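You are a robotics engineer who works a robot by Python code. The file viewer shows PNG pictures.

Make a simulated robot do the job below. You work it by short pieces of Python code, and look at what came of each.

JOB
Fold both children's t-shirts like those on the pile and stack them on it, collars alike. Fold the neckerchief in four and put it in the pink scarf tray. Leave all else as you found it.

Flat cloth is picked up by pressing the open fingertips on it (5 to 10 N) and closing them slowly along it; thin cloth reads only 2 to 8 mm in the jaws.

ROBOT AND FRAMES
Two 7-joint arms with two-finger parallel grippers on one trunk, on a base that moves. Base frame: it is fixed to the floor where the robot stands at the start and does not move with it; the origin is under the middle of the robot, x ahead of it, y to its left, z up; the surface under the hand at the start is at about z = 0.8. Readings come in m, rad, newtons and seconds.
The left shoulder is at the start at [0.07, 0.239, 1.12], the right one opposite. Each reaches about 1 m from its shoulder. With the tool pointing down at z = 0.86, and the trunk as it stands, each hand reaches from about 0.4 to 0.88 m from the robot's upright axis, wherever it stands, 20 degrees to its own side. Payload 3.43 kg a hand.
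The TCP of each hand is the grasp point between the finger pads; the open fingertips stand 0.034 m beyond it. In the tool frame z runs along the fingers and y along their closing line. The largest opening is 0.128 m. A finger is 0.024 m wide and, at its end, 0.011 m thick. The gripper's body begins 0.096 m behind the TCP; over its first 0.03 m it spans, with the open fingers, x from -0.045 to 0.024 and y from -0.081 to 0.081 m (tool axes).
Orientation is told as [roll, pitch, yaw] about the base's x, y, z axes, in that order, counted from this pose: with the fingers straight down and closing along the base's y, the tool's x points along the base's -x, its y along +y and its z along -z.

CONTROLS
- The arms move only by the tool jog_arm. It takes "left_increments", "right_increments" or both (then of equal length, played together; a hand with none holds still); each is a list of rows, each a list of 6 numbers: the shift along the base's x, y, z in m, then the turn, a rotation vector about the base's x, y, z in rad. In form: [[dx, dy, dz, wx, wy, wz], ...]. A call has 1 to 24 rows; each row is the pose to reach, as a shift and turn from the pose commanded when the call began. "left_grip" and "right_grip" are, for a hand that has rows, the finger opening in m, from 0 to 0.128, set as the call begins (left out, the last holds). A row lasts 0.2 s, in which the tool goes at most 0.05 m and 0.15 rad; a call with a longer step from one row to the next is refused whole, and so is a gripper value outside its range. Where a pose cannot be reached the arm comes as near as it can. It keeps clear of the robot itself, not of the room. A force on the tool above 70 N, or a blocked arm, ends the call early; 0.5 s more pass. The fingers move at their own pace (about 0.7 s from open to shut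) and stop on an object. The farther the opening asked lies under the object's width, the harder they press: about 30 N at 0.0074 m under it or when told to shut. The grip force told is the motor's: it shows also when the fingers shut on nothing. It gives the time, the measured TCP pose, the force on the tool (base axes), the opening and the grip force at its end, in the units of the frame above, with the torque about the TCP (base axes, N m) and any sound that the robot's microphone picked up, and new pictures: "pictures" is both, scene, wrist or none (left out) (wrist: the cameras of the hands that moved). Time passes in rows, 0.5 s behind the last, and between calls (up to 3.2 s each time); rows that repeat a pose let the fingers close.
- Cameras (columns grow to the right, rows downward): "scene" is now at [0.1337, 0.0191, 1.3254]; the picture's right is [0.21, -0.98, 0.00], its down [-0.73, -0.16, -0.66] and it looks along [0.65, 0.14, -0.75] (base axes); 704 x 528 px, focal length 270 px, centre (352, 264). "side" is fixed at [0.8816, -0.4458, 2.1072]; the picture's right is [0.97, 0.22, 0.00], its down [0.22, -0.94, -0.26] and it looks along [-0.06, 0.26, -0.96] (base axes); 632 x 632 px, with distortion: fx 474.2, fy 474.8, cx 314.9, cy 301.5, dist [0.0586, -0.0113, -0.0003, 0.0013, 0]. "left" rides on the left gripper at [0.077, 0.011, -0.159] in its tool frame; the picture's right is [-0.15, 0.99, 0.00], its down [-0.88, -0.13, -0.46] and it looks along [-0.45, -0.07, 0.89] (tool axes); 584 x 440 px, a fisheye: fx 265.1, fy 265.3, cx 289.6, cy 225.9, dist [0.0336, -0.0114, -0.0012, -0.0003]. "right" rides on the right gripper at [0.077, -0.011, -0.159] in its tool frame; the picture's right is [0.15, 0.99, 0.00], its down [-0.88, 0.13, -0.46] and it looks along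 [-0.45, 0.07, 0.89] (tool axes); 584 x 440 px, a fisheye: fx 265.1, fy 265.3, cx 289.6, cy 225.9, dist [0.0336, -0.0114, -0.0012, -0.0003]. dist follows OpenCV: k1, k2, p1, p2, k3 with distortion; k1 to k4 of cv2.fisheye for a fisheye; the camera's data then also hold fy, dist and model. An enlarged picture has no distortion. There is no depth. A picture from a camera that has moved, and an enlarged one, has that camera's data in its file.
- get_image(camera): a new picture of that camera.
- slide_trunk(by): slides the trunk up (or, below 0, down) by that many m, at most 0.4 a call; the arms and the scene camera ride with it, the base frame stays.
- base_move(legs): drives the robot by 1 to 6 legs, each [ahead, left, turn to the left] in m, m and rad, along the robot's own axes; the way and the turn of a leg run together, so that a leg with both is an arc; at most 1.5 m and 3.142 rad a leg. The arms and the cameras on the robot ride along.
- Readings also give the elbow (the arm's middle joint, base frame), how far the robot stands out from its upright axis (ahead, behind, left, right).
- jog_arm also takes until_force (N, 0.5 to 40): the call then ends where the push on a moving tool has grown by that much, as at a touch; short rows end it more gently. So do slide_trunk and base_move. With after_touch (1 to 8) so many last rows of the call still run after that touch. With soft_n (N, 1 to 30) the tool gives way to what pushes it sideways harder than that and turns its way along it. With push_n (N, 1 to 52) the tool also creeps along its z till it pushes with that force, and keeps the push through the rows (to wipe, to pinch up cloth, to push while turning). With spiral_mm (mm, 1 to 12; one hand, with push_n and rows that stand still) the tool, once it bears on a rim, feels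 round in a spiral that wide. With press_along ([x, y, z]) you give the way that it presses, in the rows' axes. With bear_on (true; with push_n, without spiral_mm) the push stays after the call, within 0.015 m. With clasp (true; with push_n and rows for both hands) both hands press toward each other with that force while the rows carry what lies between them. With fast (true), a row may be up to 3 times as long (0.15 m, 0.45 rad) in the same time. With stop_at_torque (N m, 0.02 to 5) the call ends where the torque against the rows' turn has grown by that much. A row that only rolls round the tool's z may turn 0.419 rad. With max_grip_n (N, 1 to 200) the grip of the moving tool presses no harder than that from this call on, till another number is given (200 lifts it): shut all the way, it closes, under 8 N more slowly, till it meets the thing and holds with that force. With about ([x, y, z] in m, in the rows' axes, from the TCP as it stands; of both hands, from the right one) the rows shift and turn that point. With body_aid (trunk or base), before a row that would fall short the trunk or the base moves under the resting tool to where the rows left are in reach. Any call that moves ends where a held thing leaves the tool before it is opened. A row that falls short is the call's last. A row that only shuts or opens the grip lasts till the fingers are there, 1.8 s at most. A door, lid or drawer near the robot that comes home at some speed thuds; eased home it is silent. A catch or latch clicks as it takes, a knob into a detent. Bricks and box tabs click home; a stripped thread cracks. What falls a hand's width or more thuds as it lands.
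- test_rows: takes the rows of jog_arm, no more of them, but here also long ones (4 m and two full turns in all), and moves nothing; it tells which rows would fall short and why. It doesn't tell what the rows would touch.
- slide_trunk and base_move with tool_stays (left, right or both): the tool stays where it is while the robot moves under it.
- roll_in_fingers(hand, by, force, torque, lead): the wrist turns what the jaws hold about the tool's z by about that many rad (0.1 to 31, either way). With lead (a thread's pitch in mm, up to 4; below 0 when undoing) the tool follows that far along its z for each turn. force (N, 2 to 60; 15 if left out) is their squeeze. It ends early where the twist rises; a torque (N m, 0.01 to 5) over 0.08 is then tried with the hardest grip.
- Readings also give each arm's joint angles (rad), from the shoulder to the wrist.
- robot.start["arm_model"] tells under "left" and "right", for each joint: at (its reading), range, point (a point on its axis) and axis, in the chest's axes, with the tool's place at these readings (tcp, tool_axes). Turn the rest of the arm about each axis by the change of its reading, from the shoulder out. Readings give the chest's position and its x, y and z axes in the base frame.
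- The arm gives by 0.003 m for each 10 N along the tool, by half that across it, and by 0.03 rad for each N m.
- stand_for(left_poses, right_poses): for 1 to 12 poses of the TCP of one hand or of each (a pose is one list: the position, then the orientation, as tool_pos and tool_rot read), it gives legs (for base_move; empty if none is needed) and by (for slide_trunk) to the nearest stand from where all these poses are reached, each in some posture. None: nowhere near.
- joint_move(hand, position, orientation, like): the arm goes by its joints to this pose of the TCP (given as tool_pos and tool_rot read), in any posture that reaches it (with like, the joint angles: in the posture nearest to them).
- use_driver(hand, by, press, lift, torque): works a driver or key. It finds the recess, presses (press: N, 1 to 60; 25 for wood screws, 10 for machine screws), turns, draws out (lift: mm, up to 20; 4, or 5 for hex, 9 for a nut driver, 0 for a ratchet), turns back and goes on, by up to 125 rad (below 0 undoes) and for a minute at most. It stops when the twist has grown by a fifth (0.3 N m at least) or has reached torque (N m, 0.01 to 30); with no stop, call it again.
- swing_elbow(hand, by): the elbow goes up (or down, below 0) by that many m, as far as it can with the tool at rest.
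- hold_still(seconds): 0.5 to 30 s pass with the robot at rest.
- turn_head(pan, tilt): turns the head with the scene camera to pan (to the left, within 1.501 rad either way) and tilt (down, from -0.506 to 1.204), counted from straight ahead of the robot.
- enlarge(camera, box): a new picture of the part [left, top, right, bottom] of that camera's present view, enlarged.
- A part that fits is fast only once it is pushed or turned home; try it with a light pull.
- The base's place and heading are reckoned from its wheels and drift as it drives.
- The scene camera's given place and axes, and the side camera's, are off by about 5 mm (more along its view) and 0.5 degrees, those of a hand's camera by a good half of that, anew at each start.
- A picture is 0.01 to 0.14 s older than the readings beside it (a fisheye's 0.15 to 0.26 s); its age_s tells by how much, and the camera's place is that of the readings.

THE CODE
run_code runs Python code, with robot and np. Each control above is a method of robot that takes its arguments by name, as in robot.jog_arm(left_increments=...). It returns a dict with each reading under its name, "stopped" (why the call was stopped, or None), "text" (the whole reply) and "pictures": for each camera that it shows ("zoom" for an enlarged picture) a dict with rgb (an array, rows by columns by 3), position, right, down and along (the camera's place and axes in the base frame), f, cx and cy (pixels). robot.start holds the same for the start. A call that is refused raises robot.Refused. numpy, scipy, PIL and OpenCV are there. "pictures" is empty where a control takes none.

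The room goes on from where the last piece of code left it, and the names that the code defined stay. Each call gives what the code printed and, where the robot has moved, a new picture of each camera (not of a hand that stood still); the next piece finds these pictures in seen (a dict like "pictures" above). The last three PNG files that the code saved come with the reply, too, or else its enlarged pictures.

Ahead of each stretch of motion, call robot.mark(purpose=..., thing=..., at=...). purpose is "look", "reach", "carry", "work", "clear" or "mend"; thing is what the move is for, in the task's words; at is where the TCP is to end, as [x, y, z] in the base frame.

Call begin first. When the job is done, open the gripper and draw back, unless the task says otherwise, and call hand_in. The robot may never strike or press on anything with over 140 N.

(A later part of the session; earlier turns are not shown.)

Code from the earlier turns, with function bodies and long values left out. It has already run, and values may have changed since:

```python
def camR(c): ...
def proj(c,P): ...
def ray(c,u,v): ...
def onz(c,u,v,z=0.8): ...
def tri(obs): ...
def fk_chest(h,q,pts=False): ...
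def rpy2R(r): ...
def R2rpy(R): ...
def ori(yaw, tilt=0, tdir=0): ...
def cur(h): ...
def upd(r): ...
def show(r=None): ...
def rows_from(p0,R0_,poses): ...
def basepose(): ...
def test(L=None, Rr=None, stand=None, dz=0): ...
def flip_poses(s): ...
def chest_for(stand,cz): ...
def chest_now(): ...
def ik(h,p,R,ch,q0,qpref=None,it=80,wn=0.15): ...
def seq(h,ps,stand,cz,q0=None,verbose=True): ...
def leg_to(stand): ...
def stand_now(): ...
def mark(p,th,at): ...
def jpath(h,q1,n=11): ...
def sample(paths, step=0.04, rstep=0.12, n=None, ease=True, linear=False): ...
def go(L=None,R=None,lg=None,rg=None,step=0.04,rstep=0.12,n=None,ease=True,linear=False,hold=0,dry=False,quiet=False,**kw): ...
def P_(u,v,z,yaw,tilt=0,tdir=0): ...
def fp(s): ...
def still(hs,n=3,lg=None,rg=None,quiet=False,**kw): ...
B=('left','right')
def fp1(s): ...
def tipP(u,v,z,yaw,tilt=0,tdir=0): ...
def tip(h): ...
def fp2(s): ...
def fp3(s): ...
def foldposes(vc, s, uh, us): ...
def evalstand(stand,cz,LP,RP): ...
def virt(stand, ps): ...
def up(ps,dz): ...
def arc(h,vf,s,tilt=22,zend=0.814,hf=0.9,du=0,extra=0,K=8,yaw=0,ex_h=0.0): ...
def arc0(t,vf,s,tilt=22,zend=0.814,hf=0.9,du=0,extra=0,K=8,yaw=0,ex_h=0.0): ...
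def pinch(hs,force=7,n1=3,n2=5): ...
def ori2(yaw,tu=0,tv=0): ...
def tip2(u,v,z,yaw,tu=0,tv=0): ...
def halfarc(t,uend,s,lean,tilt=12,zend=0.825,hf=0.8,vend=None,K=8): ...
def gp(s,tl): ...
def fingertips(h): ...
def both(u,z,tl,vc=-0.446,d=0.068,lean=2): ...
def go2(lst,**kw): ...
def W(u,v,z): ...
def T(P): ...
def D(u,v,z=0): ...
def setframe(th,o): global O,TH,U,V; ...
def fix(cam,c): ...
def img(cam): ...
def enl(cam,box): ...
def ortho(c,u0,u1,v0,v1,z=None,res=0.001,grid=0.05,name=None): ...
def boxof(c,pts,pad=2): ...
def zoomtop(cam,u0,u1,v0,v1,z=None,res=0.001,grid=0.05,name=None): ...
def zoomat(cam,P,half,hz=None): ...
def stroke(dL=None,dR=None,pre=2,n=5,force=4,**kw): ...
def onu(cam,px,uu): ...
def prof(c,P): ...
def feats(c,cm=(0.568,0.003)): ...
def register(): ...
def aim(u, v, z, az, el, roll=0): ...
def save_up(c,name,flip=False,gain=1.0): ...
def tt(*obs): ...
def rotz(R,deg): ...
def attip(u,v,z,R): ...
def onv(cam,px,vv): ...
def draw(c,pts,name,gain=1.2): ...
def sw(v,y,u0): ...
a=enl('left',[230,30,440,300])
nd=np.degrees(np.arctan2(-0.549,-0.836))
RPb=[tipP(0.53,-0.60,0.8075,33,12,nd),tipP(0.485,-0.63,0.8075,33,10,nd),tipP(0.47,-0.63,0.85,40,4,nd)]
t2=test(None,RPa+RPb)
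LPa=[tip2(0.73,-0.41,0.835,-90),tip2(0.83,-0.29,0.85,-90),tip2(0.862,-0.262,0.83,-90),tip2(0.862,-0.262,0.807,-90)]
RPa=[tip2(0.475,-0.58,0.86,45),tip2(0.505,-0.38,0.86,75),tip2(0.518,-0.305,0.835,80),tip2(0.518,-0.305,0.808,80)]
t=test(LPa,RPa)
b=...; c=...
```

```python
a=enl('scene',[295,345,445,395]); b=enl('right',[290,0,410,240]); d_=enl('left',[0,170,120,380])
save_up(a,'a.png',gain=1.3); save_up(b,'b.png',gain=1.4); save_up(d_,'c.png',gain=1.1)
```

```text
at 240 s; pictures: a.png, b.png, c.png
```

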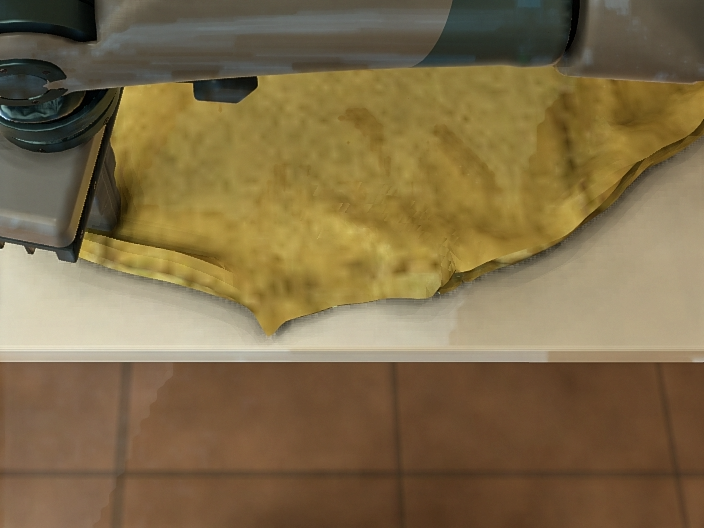

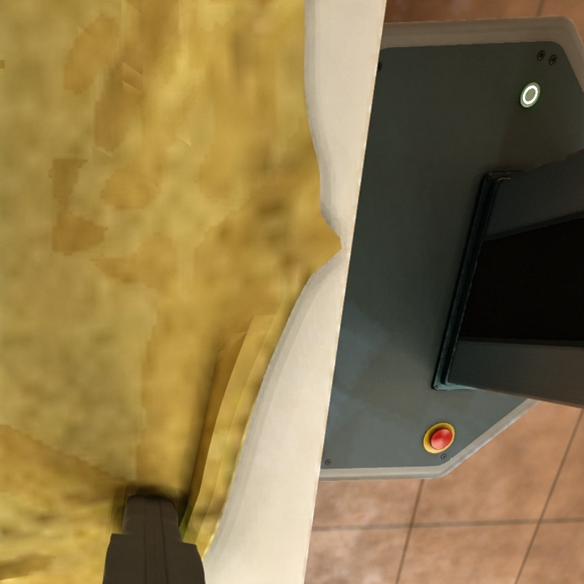

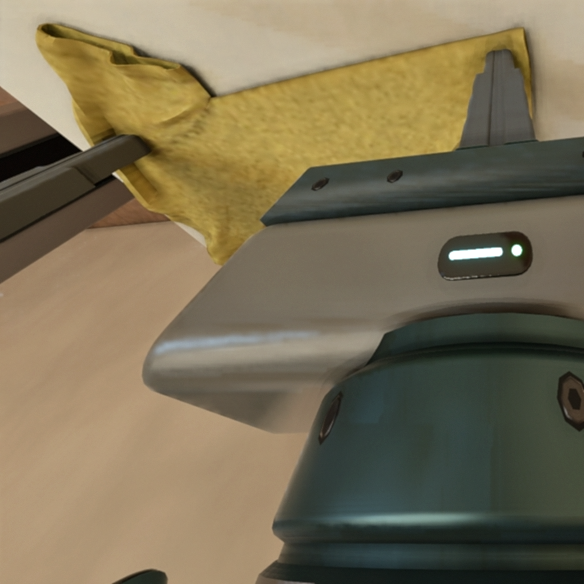

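```python
STB=(0.205,-0.645,45)
tl=virt(STB,[P_(0.54,-0.20,0.94,0)])[0]; tr=virt(STB,[P_(0.87,-0.31,0.95,0)])[0]
print(T(tl[0]),T(tr[0]))
mark('work','yellow t-shirt',W(0.45,-0.31,0.842))
r=go(None,[tip2(0.488,-0.305,0.8075,80,-5),tip2(0.448,-0.305,0.8075,80,-6)],step=0.015,quiet=True)
LP=[tip2(0.885,-0.265,0.84,-85),tip2(0.83,-0.28,0.89,-70),tl]
RP=[tip2(0.45,-0.33,0.85,75),tip2(0.58,-0.60,0.90,25),tr]
t=test(LP,RP); print(t)
if t.startswith('every'):
    mark('reach','yellow t-shirt',tl[0])
    r=go(LP,RP,lg=0.035,rg=0.035,rstep=0.14,quiet=True)
    r=upd(robot.base_move(legs=[leg_to(STB)])); show(r); register()
    ortho(img('left'),0.38,0.78,-0.5,-0.10,res=0.0007,name='b.png')
    ortho(img('right'),0.62,1.02,-0.65,-0.20,res=0.0007,name='c.png');
    a=zoomtop('scene',0.38,1.0,-0.78,-0.10,res=0.0008,name='a.png')
```

```text
[ 0.6668 -0.3319  0.94  ] [ 0.8218 -0.6433  0.95  ]
every row is in reach
left uvz [ 0.5406 -0.1973  0.9377] F [-0.8 -0.6  0. ] w 0.0351 gf 0.0 q [ 0.98  0.42 -1.25  1.78  1.04 -1.72  0.44] elb [ 0.22 -0.08  1.14]
right uvz [ 0.8709 -0.3105  0.9474] F [-0.1 -0.7  0.6] w 0.035 gf 0.1 q [ 1.06  0.49 -1.1   1.26  1.09 -1.62  1.43] elb [ 0.79 -0.65  1.18]
t 249.4 stopped None
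fit (array([ 0.4111, -0.0046]), 41, array([0.569 , 0.0024]), 28) dTH -2.79 O [0.0169 0.0206 0.    ] stand (np.float64(0.1994), np.float64(-0.6486), np.float64(45.58))
at 249 s; pictures: scene, right, left, side, b.png, c.png, a.png
```

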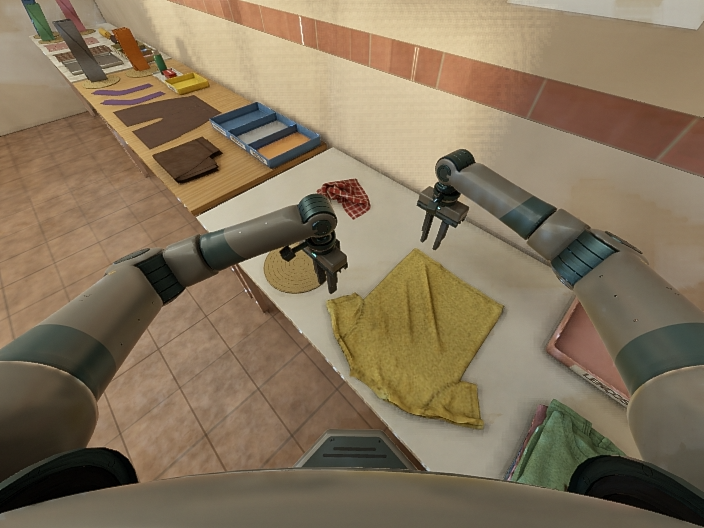

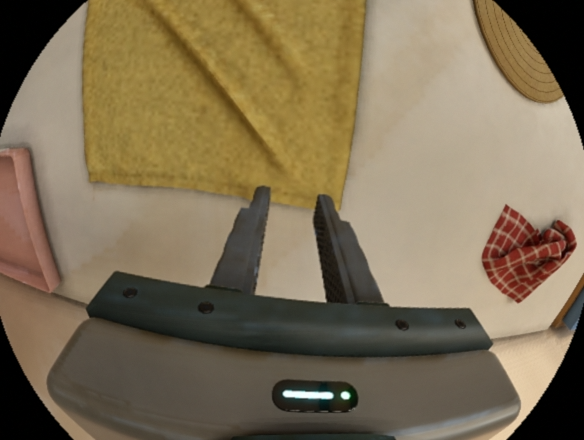

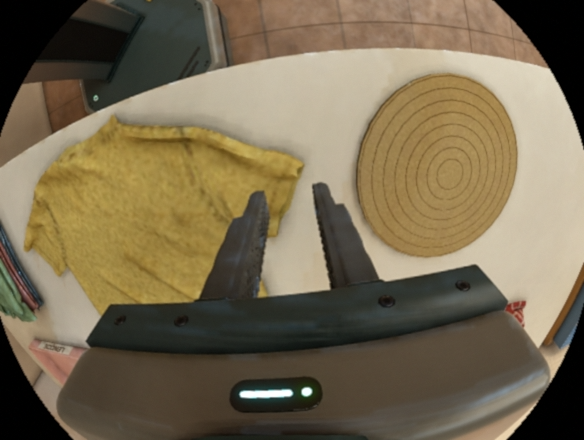

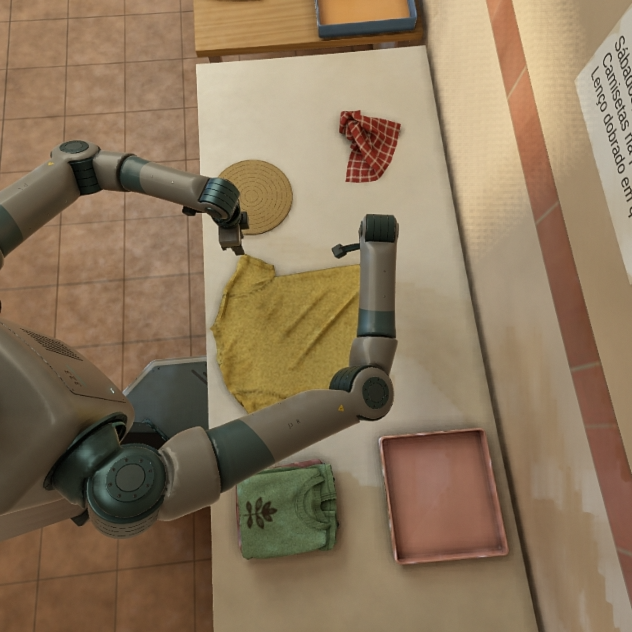

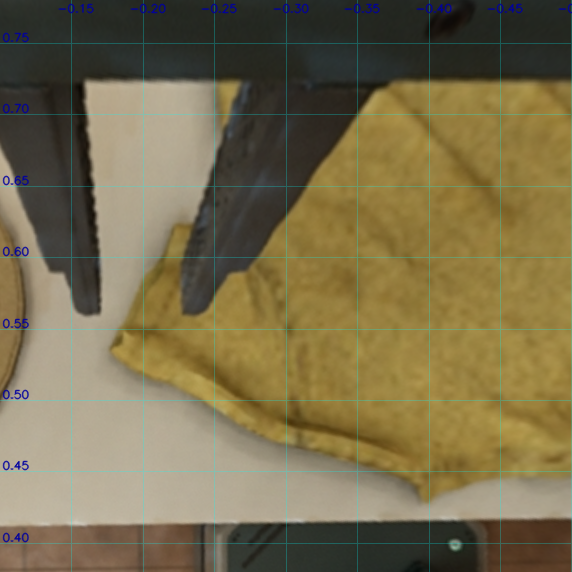

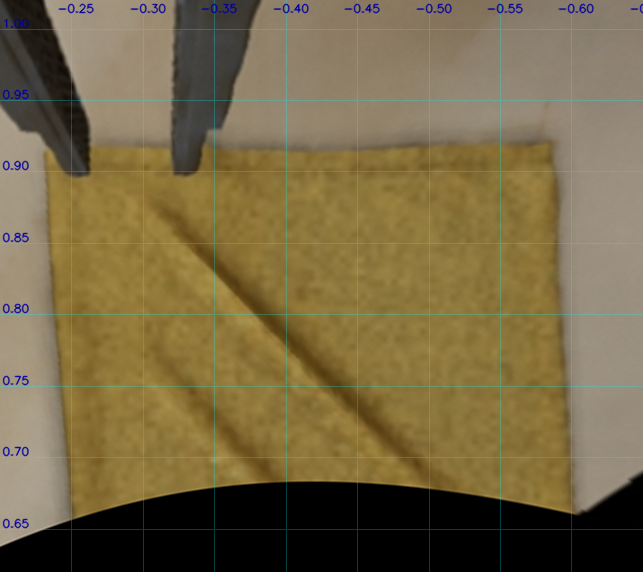

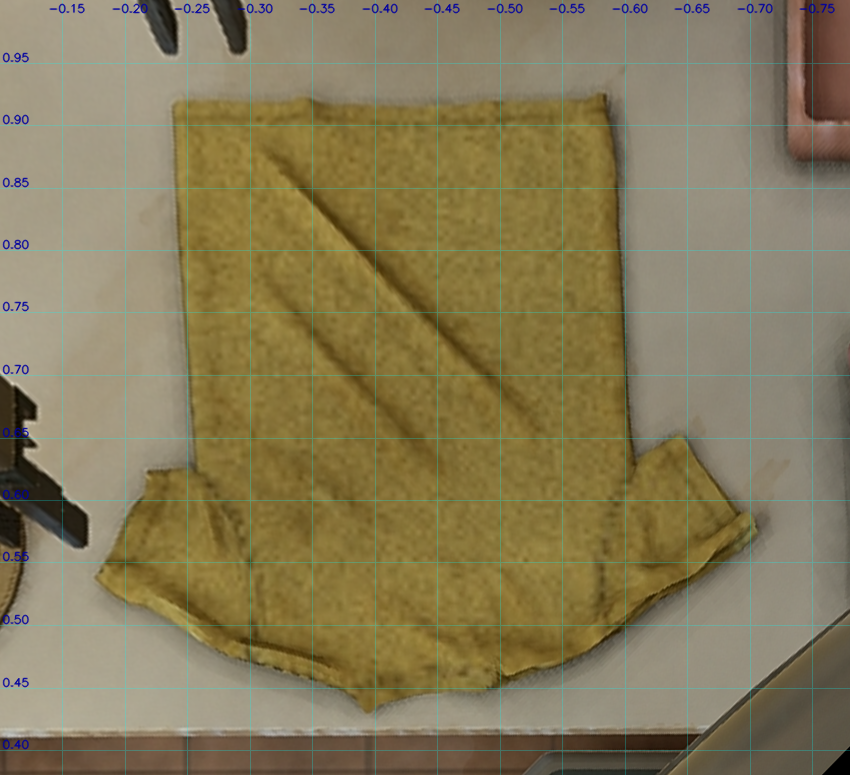

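```python
LP=[P_(0.546,-0.206,0.87,0),P_(0.546,-0.206,0.841,0)]; RP=[P_(0.895,-0.258,0.875,0),P_(0.897,-0.2555,0.841,0)]
t=test(LP,RP); print(t)
if t.startswith('every'):
    mark('reach','yellow t-shirt',LP[-1][0])
    r=go(LP,RP,step=0.033)
    if abs(tip('left')[2]-0.807)<0.005 and abs(tip('right')[2]-0.807)<0.005: r=pinch(B)
    a=zoomtop('scene',0.38,1.0,-0.78,-0.10,res=0.0008,name='a.png')
```

```text
every row is in reach
left uvz [ 0.5448 -0.2094  0.842 ] F [-0.2 -0.5 -0.1] w 0.0351 gf 0.2 q [ 0.87  0.36 -1.32  1.62  0.91 -1.57  0.38] elb [ 0.22 -0.11  1.1 ]
right uvz [ 0.8962 -0.2583  0.8389] F [-0.4  0.1  0.3] w 0.035 gf 0.0 q [ 1.05  0.25 -1.11  0.69  1.01 -1.36  1.18] elb [ 0.74 -0.55  1.16]
t 251.6 stopped None
pressed [(0.8364, 6.7), (0.8367, 6.7)]
left uvz [ 0.5436 -0.2086  0.8365] F [-0.2 -1.2  7. ] w 0.0024 gf 29.9 q [ 0.86  0.36 -1.32  1.61  0.91 -1.55  0.37] elb [ 0.22 -0.12  1.1 ]
right uvz [ 0.8964 -0.2572  0.8362] F [ 0.6 -0.8  6.7] w 0.0025 gf 29.6 q [ 1.05  0.23 -1.11  0.65  1.   -1.36  1.16] elb [ 0.73 -0.54  1.17]
t 255.4 stopped None
at 255 s; pictures: scene, right, left, side, a.png
```

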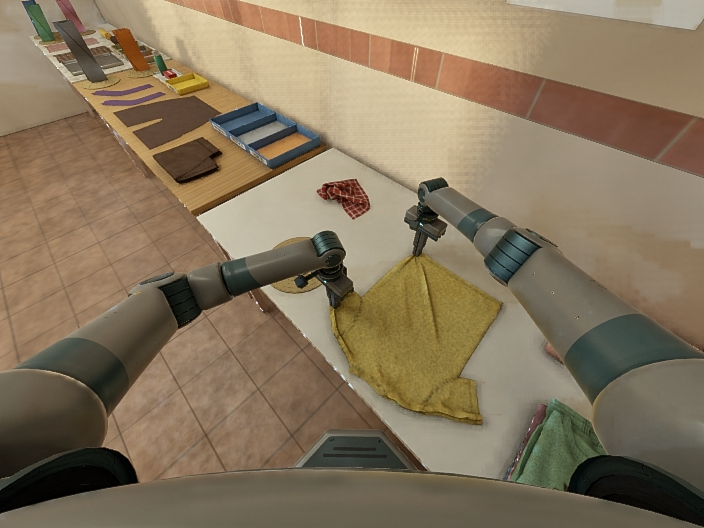

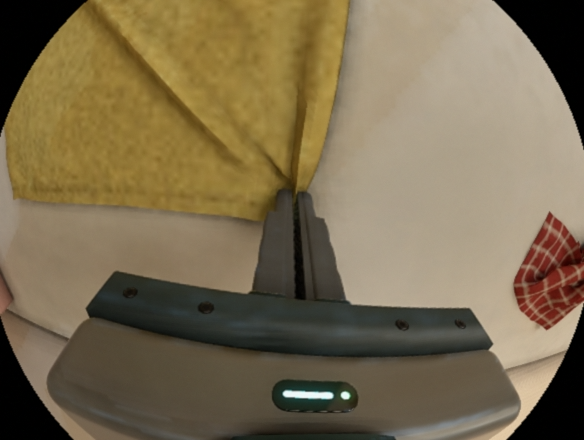

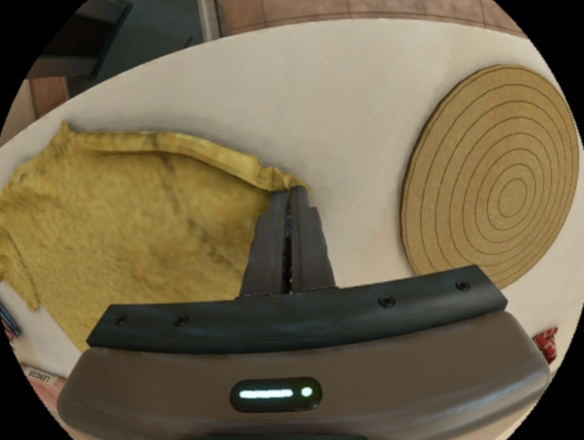

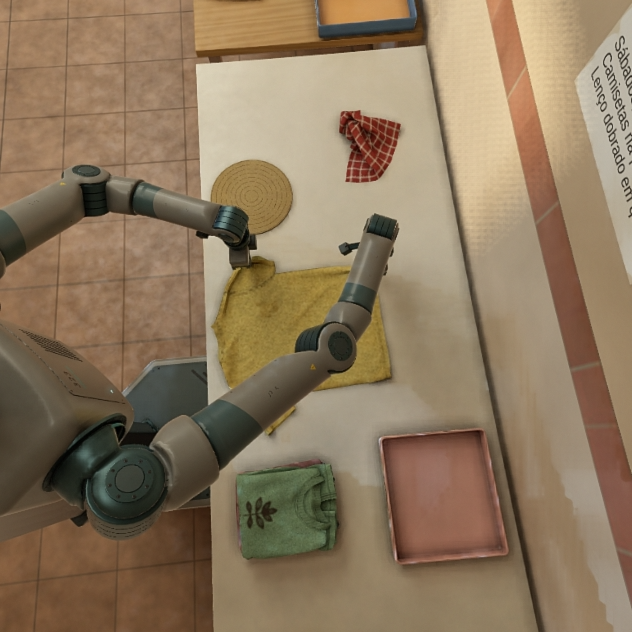

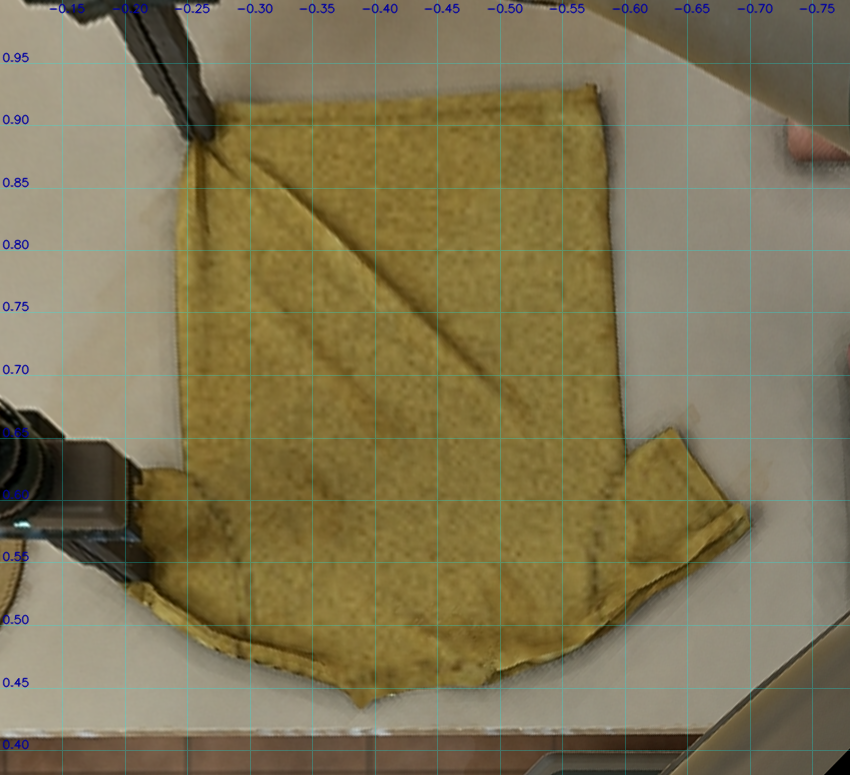

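```python
tl,tr=tip('left'),tip('right')
t0=(tl[0],tl[1]+0.02,0.808)
AL=[tipP(*t0,0)]+arc0(t0,-0.314,1,tilt=18,zend=0.817,du=0.012); AR=[tipP(tr[0],tr[1],0.806,0)]+arc0((tr[0],tr[1],0.806),-0.298,1,tilt=22,zend=0.813,ex_h=0.008,extra=0.006,du=0.003)
t=test(AL,AR); print(t)
if t.startswith('every'):
    mark('work','yellow t-shirt',AL[-1][0])
    r=go(AL,AR,step=0.027); print(tip('left'),tip('right'))
    a=zoomtop('side',0.38,1.0,-0.78,-0.10,res=0.0008,name='a.png')
    a=zoomtop('scene',0.38,1.0,-0.78,-0.10,res=0.0008,name='b.png')
```

```text
every row is in reach
left uvz [ 0.5567 -0.4487  0.847 ] F [ 1.  -0.4 -0.3] w 0.0024 gf 30.1 q [ 1.05 -0.13 -1.9   1.69  0.9  -1.7   1.16] elb [ 0.39 -0.23  1.14]
right uvz [ 0.8991 -0.3583  0.8399] F [ 0.2 -0.6  0.9] w 0.0026 gf 29.7 q [ 0.73  0.68 -0.93  1.35  1.08 -1.1   1.25] elb [ 0.78 -0.76  1.12]
t 259.9 stopped None
[ 0.5565 -0.4382  0.8147] [ 0.8991 -0.3455  0.8084]
at 260 s; pictures: scene, right, left, side, a.png, b.png
```

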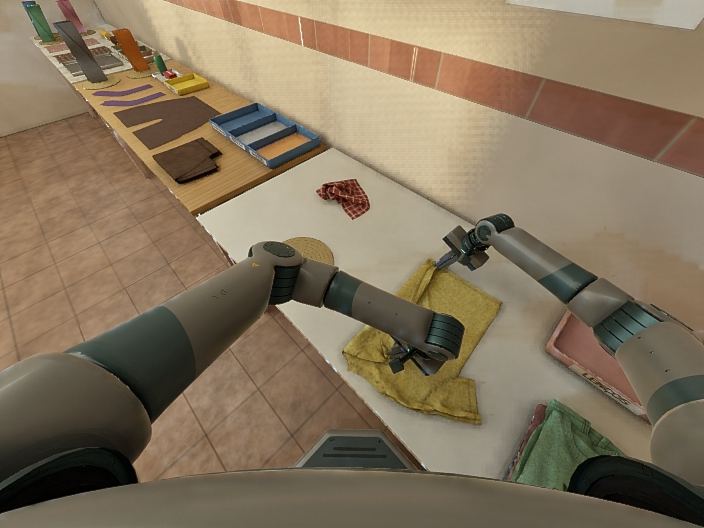

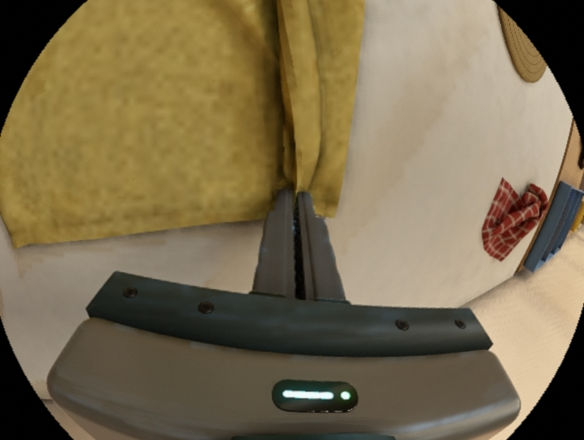

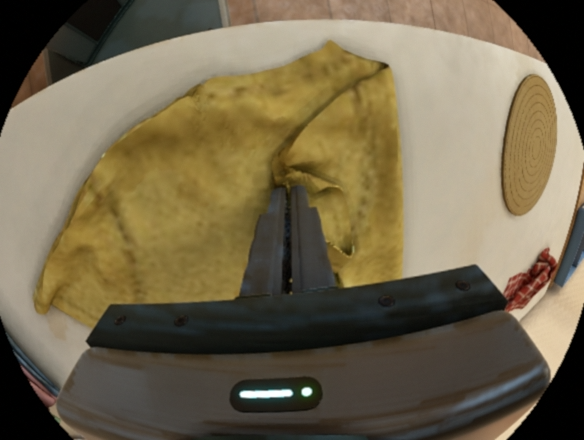

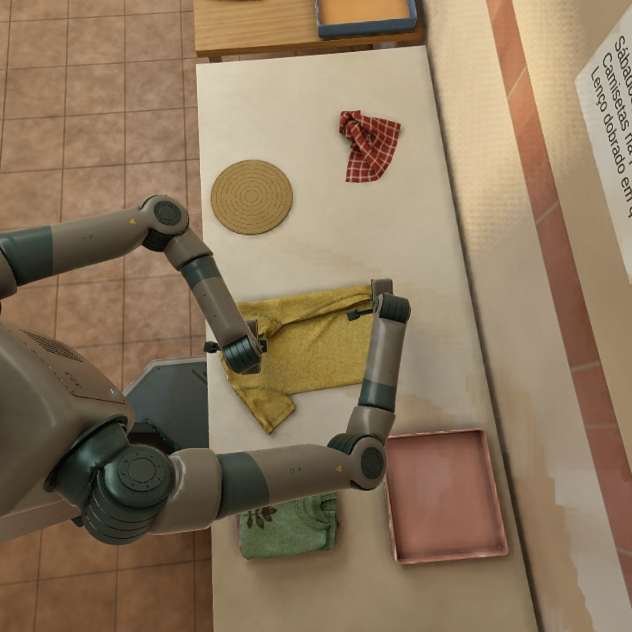

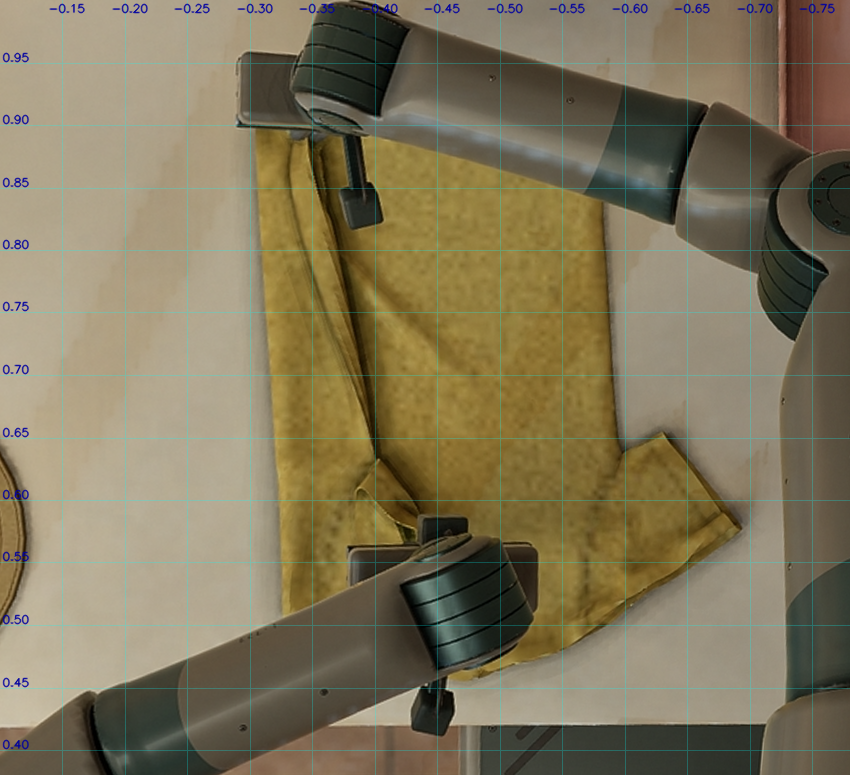

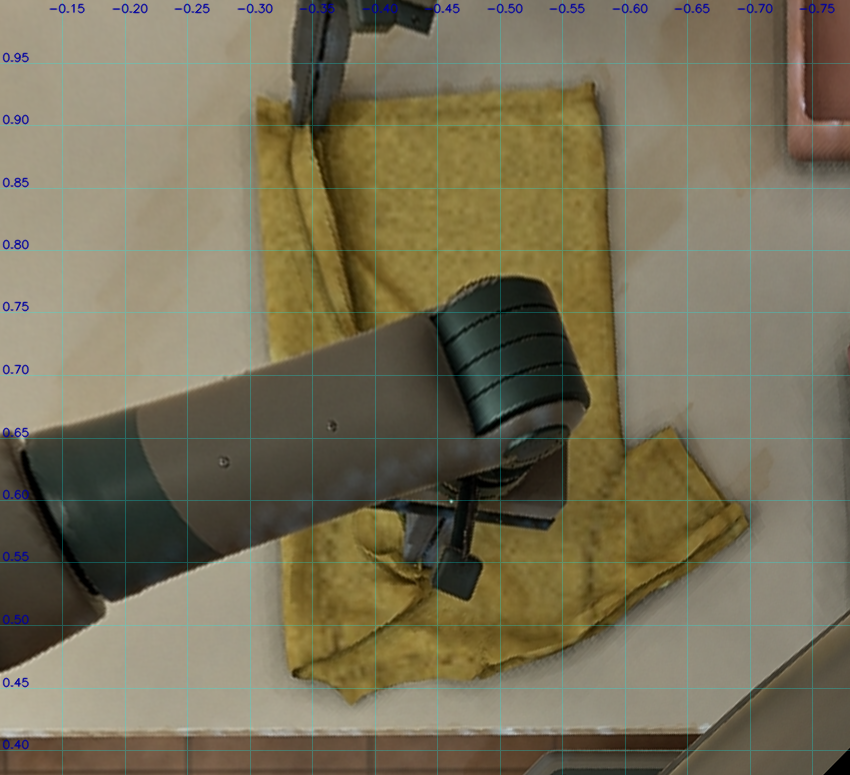

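```python
LL=[tipP(0.558,-0.432,0.832,0,8,90),tipP(0.565,-0.412,0.832,0,-3,90),tipP(0.567,-0.418,0.8135,0,-6,90),tipP(0.567,-0.47,0.8125,0,-6,90),tipP(0.567,-0.545,0.8135,0,-6,90),tipP(0.572,-0.575,0.86,0,-2,90)]
RR=[tipP(0.899,-0.344,0.816,0,14,90),tipP(0.899,-0.342,0.816,0,4,90),tipP(0.899,-0.348,0.813,0,-3,90),tipP(0.899,-0.37,0.8125,0,-5,90),tipP(0.899,-0.405,0.8135,0,-5,90),tipP(0.902,-0.47,0.86,0,-2,90)]
t=test(LL,RR); print(t)
if t.startswith('every'):
    mark('clear','yellow t-shirt',LL[-1][0])
    r=go(LL,RR,lg=0.06,rg=0.03,step=0.018)
    mark('reach','yellow t-shirt',W(0.572,-0.65,0.894))
    r=upd(robot.base_move(legs=[leg_to((0.205,-0.715,45))])); show(r)
    ortho(img('right'),0.62,1.02,-0.70,-0.25,res=0.0007,name='c.png');
    ortho(img('left'),0.40,0.80,-0.75,-0.3,res=0.0007,name='b.png');
    a=zoomtop('side',0.38,1.0,-0.78,-0.10,res=0.0008,name='a.png')
```

```text
every row is in reach
left uvz [ 0.5705 -0.5745  0.8933] F [ 0.1  0.1 -0.5] w 0.0599 gf 0.0 q [ 1.   -0.21 -1.74  1.72  1.02 -1.58  1.17] elb [ 0.4  -0.27  1.13]
right uvz [ 0.9029 -0.4687  0.8935] F [-1.  -0.3 -0.5] w 0.0296 gf 0.1 q [ 0.86  0.8  -1.03  1.5   1.09 -1.55  1.37] elb [ 0.8  -0.79  1.16]
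t 264.1 stopped None
left uvz [ 0.5776 -0.6433  0.8928] F [-1.1  1.3 -0.1] w 0.0599 gf 0.1 q [ 1.   -0.21 -1.74  1.72  1.02 -1.58  1.17] elb [ 0.42 -0.34  1.13]
right uvz [ 0.9127 -0.5422  0.895 ] F [ 0.2 -0.2 -0.1] w 0.0296 gf 0.0 q [ 0.86  0.8  -1.03  1.5   1.09 -1.55  1.37] elb [ 0.81 -0.86  1.16]
t 265.9 stopped None
at 266 s; pictures: scene, right, left, side, c.png, b.png, a.png
```

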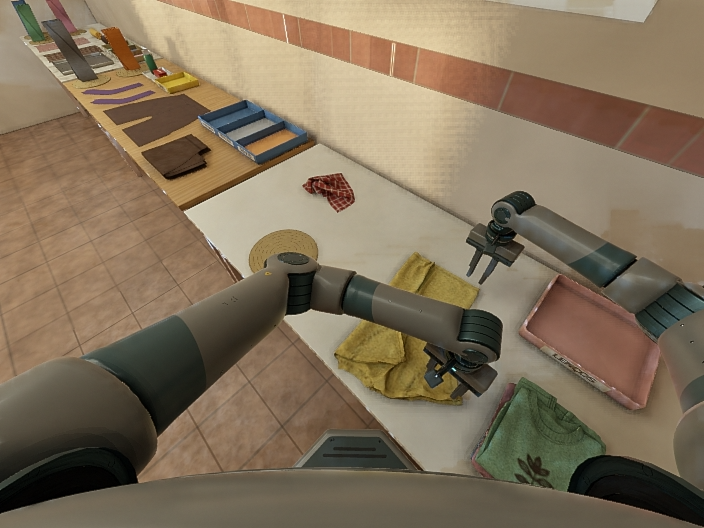

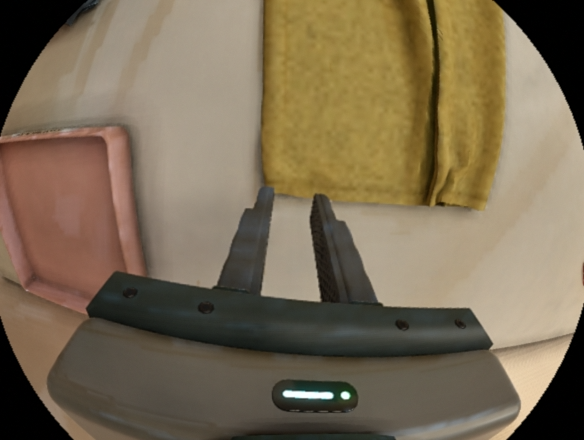

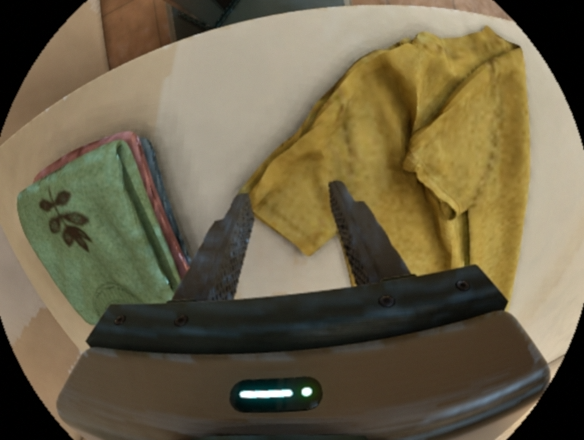

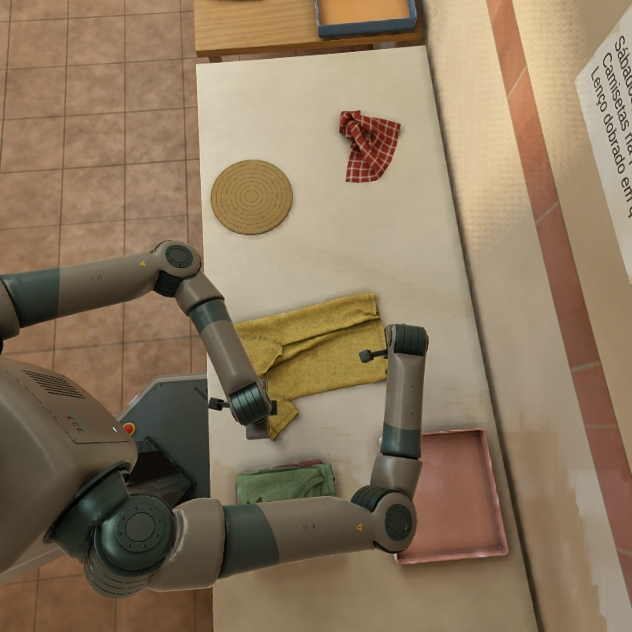

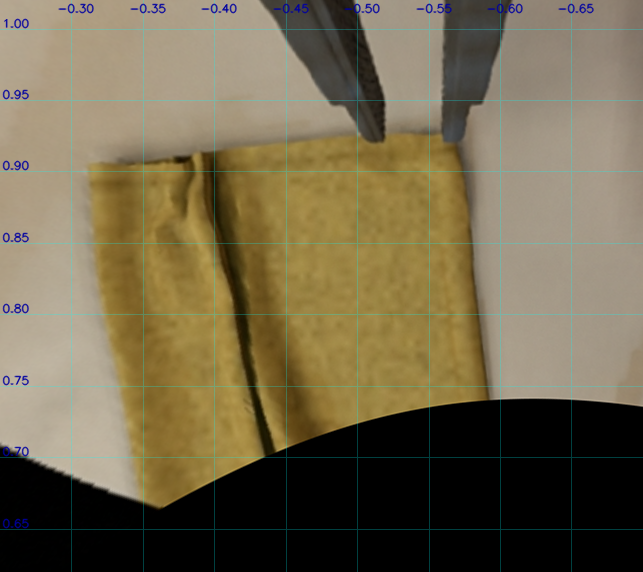

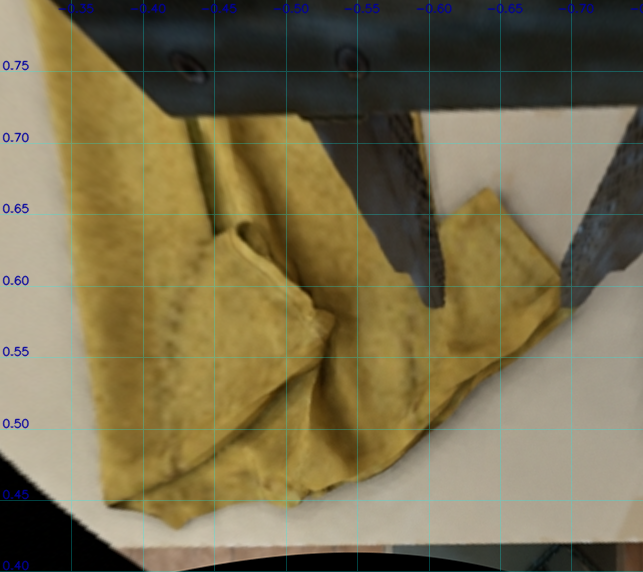

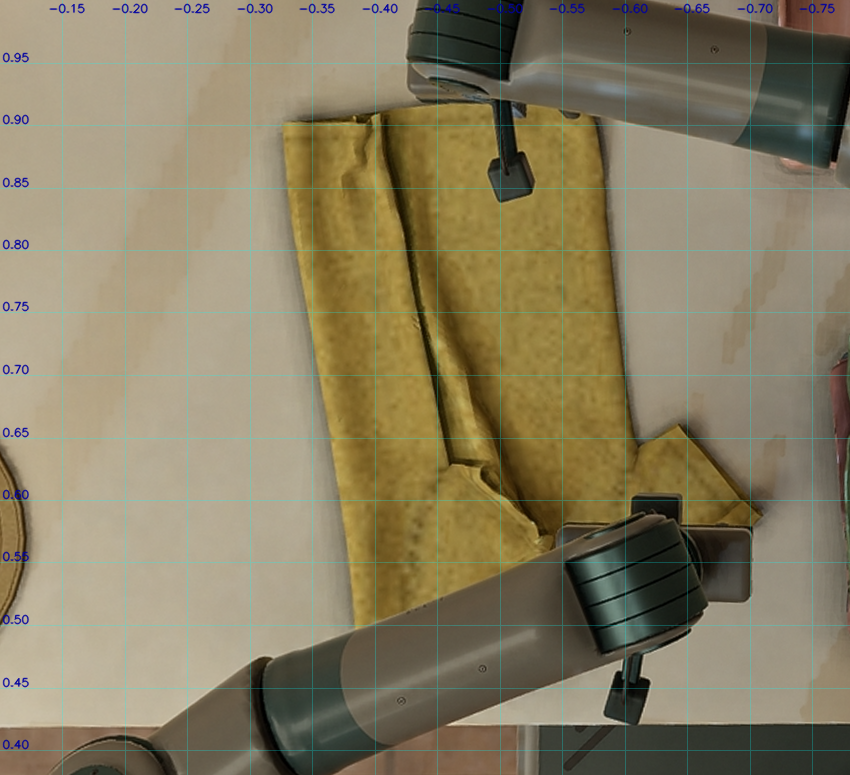

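```python
import inspect
print(stand_now(), tip('left'), tip('right'))
```

```text
(np.float64(0.2122), np.float64(-0.7128), np.float64(44.55)) [ 0.5777 -0.6447  0.8588] [ 0.9126 -0.5434  0.861 ]
at 266 s; pictures: none, as the robot has not moved
```

```python
zc=zoomtop('side',0.38,1.0,-0.85,-0.2,0.803,0.0008,name='a_side.png')
cl=img('left'); cr=img('right')
ortho(cl,0.38,0.85,-0.85,-0.3,0.803,0.0008,0.05,'a_l.png')
ortho(cr,0.6,1.05,-0.85,-0.25,0.803,0.0008,0.05,'a_r.png')
```

```text
at 266 s; pictures: a_side.png, a_l.png, a_r.png
```

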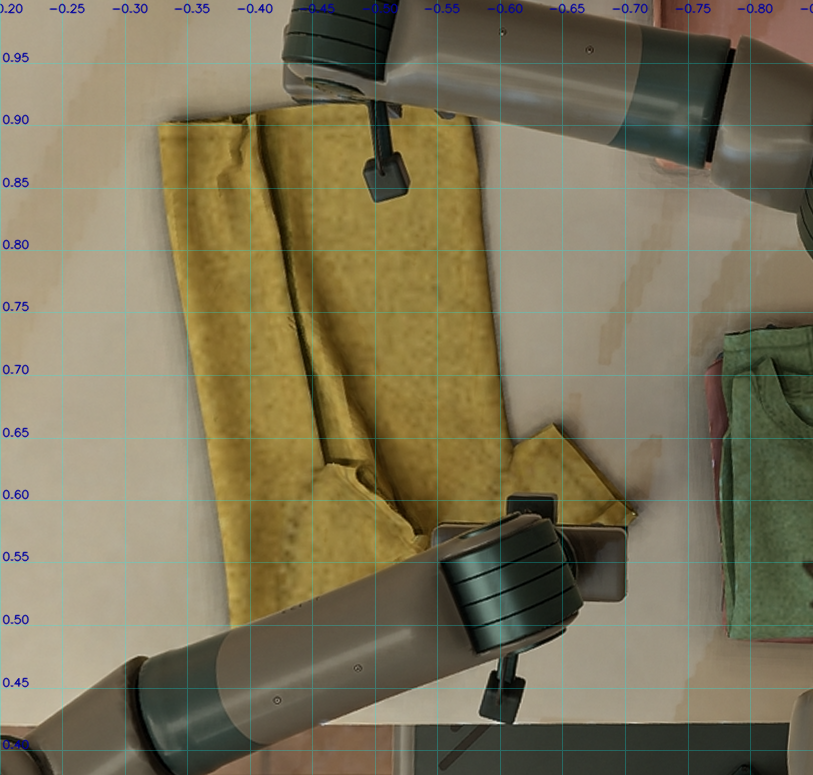

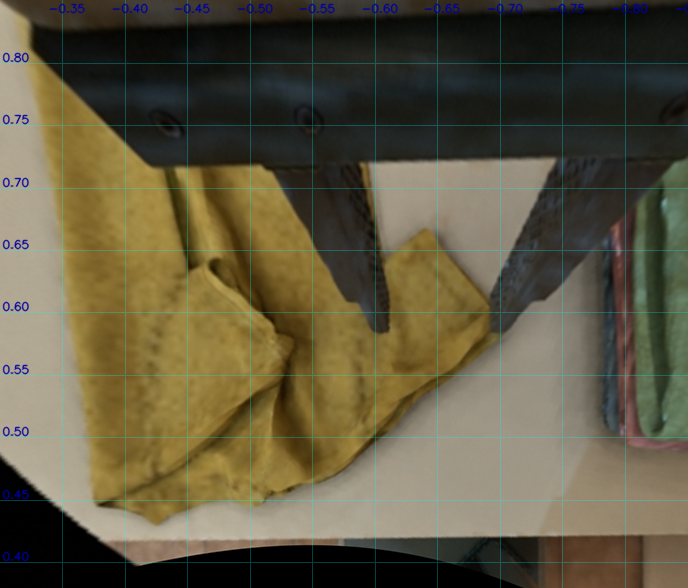

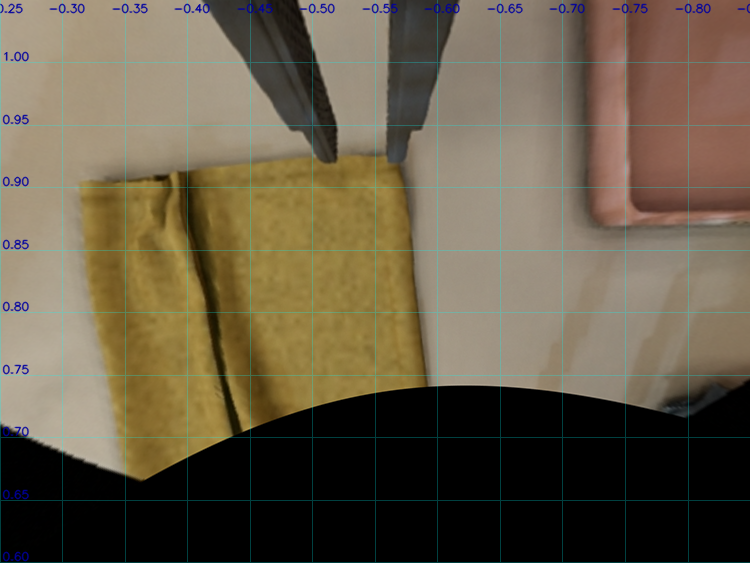

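```python
sc=img('scene'); save_up(sc,'a_sc.png')
zoomtop('scene',0.38,1.0,-0.85,-0.2,0.803,0.0008,name='a_sct.png')
save_up(cl,'a_lraw.png')
```

```text
at 266 s; pictures: a_sc.png, a_sct.png, a_lraw.png
```

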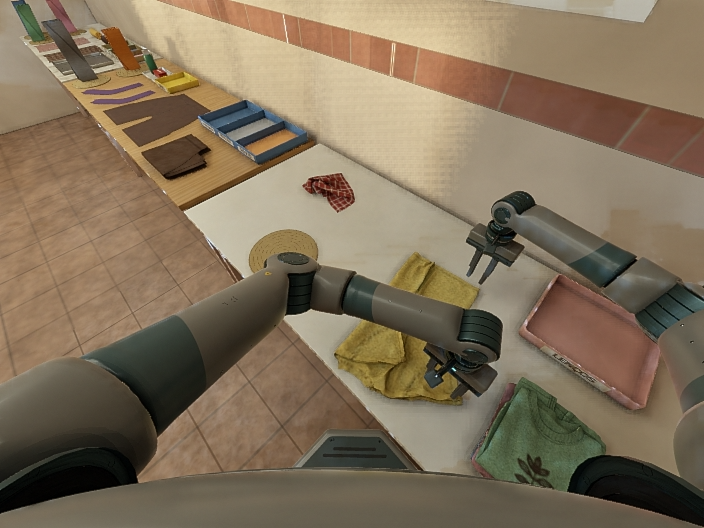

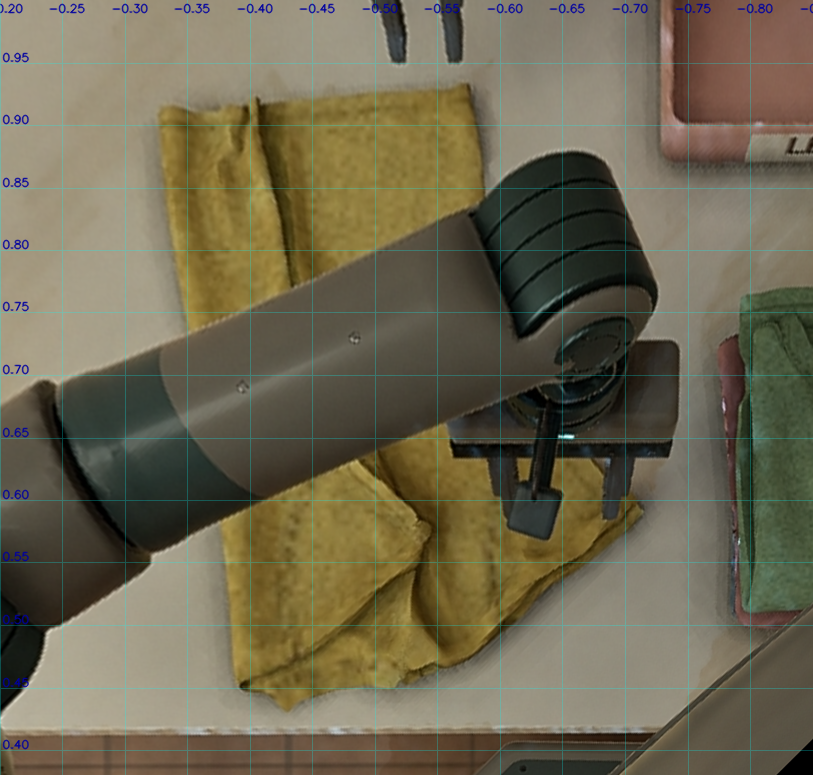

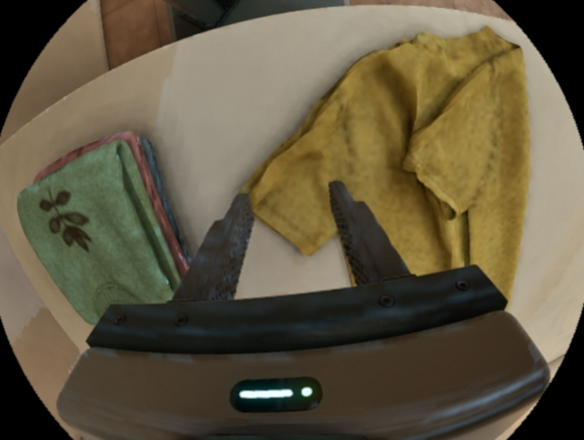

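```python
L=[tipP(0.586,-0.664,0.835,0),tipP(0.587,-0.668,0.807,0)]
R=[tipP(0.911,-0.542,0.835,0),tipP(0.911,-0.542,0.807,0)]
t=test(L,R); print(t)
if 'every row is in reach' in t:
    mark('reach','yellow t-shirt, right sleeve and hem corner',L[-1][0])
    go(L,R,lg=0.035,rg=0.035,step=0.02)
    print(tip('left'),tip('right'))
    cl=img('left'); cr=img('right')
    ortho(cl,0.45,0.72,-0.8,-0.5,0.803,0.0005,0.05,'a_l.png')
    ortho(cr,0.8,1.0,-0.68,-0.4,0.803,0.0005,0.05,'a_r.png')
```

```text
every row is in reach
left uvz [ 0.5879 -0.6672  0.8402] F [ 0.4 -0.2  0. ] w 0.0346 gf 0.0 q [ 0.92 -0.28 -1.81  1.55  0.95 -1.53  1.14] elb [ 0.42 -0.38  1.11]
right uvz [ 0.9091 -0.5431  0.8406] F [-0.9  0.   1. ] w 0.0344 gf 0.1 q [ 0.79  0.77 -1.04  1.43  1.05 -1.43  1.32] elb [ 0.8  -0.86  1.14]
t 267.6 stopped None
[ 0.5879 -0.6671  0.8062] [ 0.9091 -0.5431  0.8066]
at 268 s; pictures: scene, right, left, side, a_l.png, a_r.png
```

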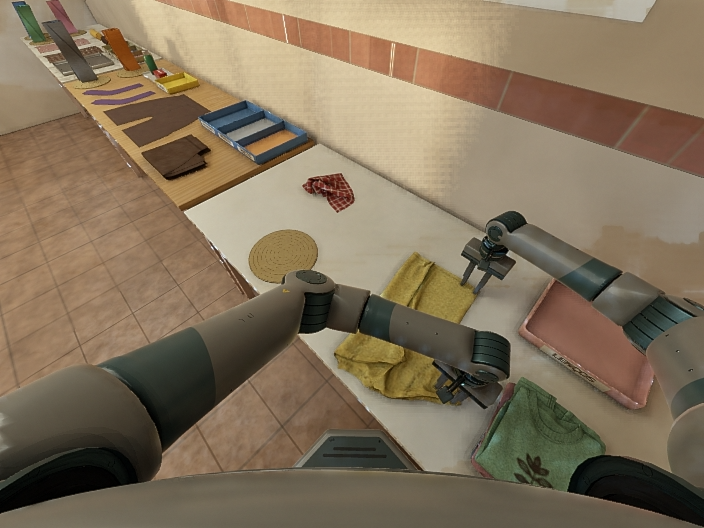

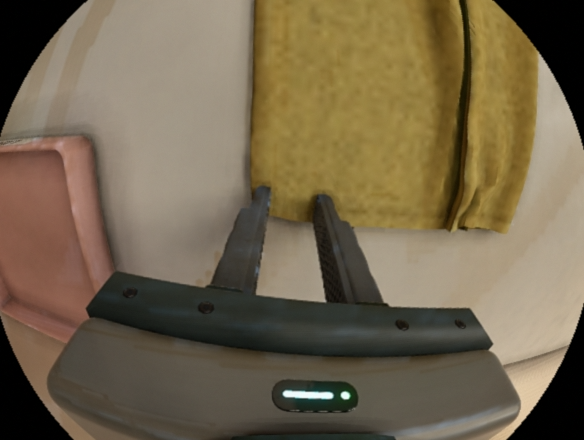

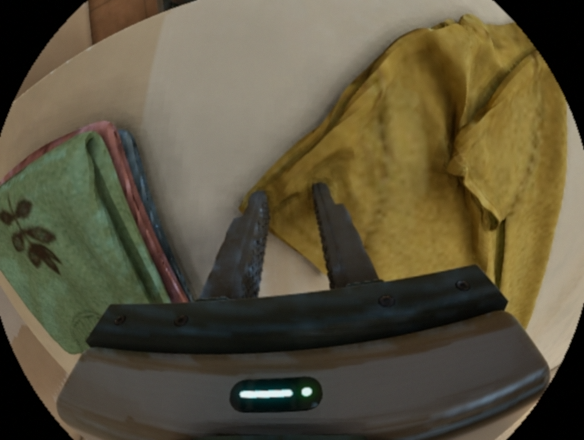

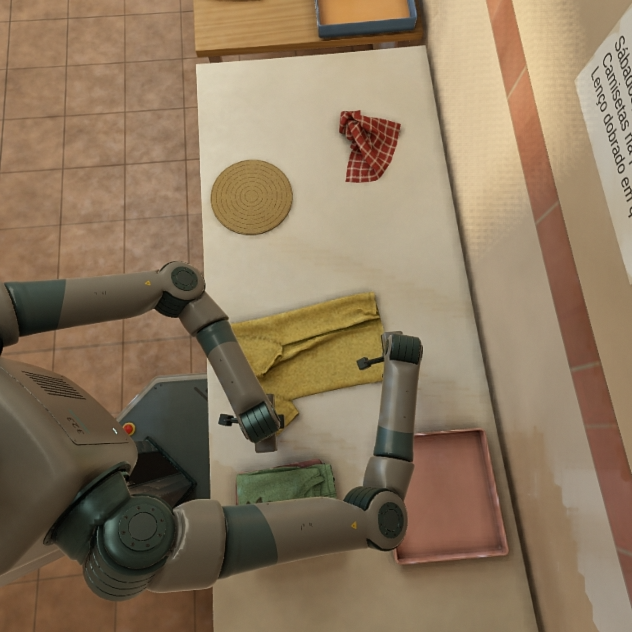

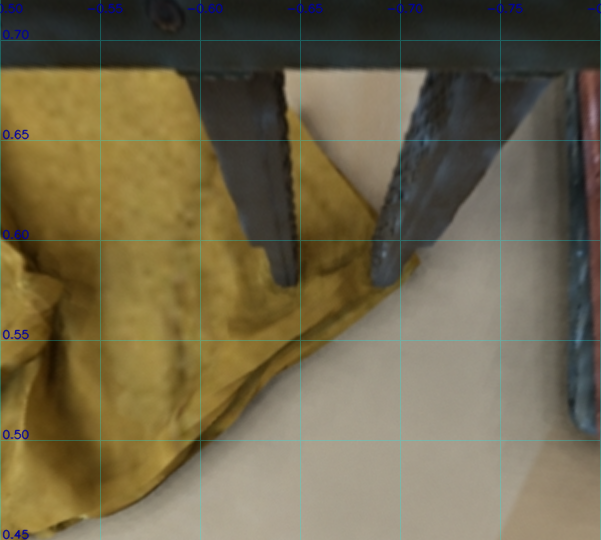

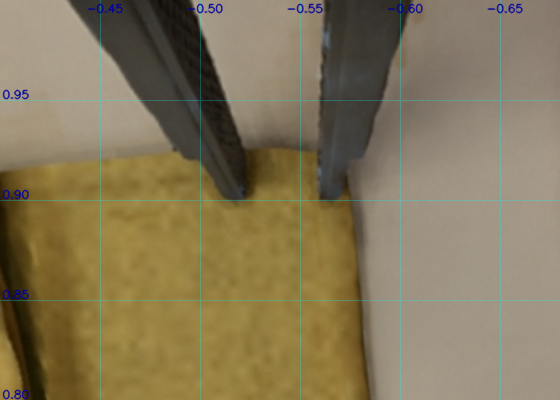

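```python
mark('work','yellow t-shirt, pinch right sleeve and hem corner',cur('left')[0])
pinch(B,7)
print(tip('left'),tip('right'))
cl=img('left'); cr=img('right')
ortho(cl,0.38,0.85,-0.85,-0.3,0.803,0.0008,0.05,'a_l.png')
ortho(cr,0.6,1.05,-0.85,-0.25,0.803,0.0008,0.05,'a_r.png')
zc=zoomtop('side',0.38,1.0,-0.85,-0.2,0.803,0.0008,name='a_side.png')
```

```text
pressed [(0.8377, 7.8), (0.8368, 7.9)]
left uvz [ 0.5895 -0.67    0.8379] F [ 1.  -1.1  6.7] w 0.0031 gf 30.1 q [ 0.92 -0.28 -1.82  1.54  0.95 -1.52  1.13] elb [ 0.42 -0.38  1.11]
right uvz [ 0.9098 -0.5432  0.8369] F [1.1 0.3 6.7] w 0.0024 gf 29.7 q [ 0.78  0.77 -1.03  1.42  1.04 -1.42  1.32] elb [ 0.79 -0.86  1.14]
t 270.4 stopped None
[ 0.5893 -0.6701  0.8039] [ 0.91   -0.5429  0.8029]
at 270 s; pictures: scene, right, left, side, a_l.png, a_r.png, a_side.png
```

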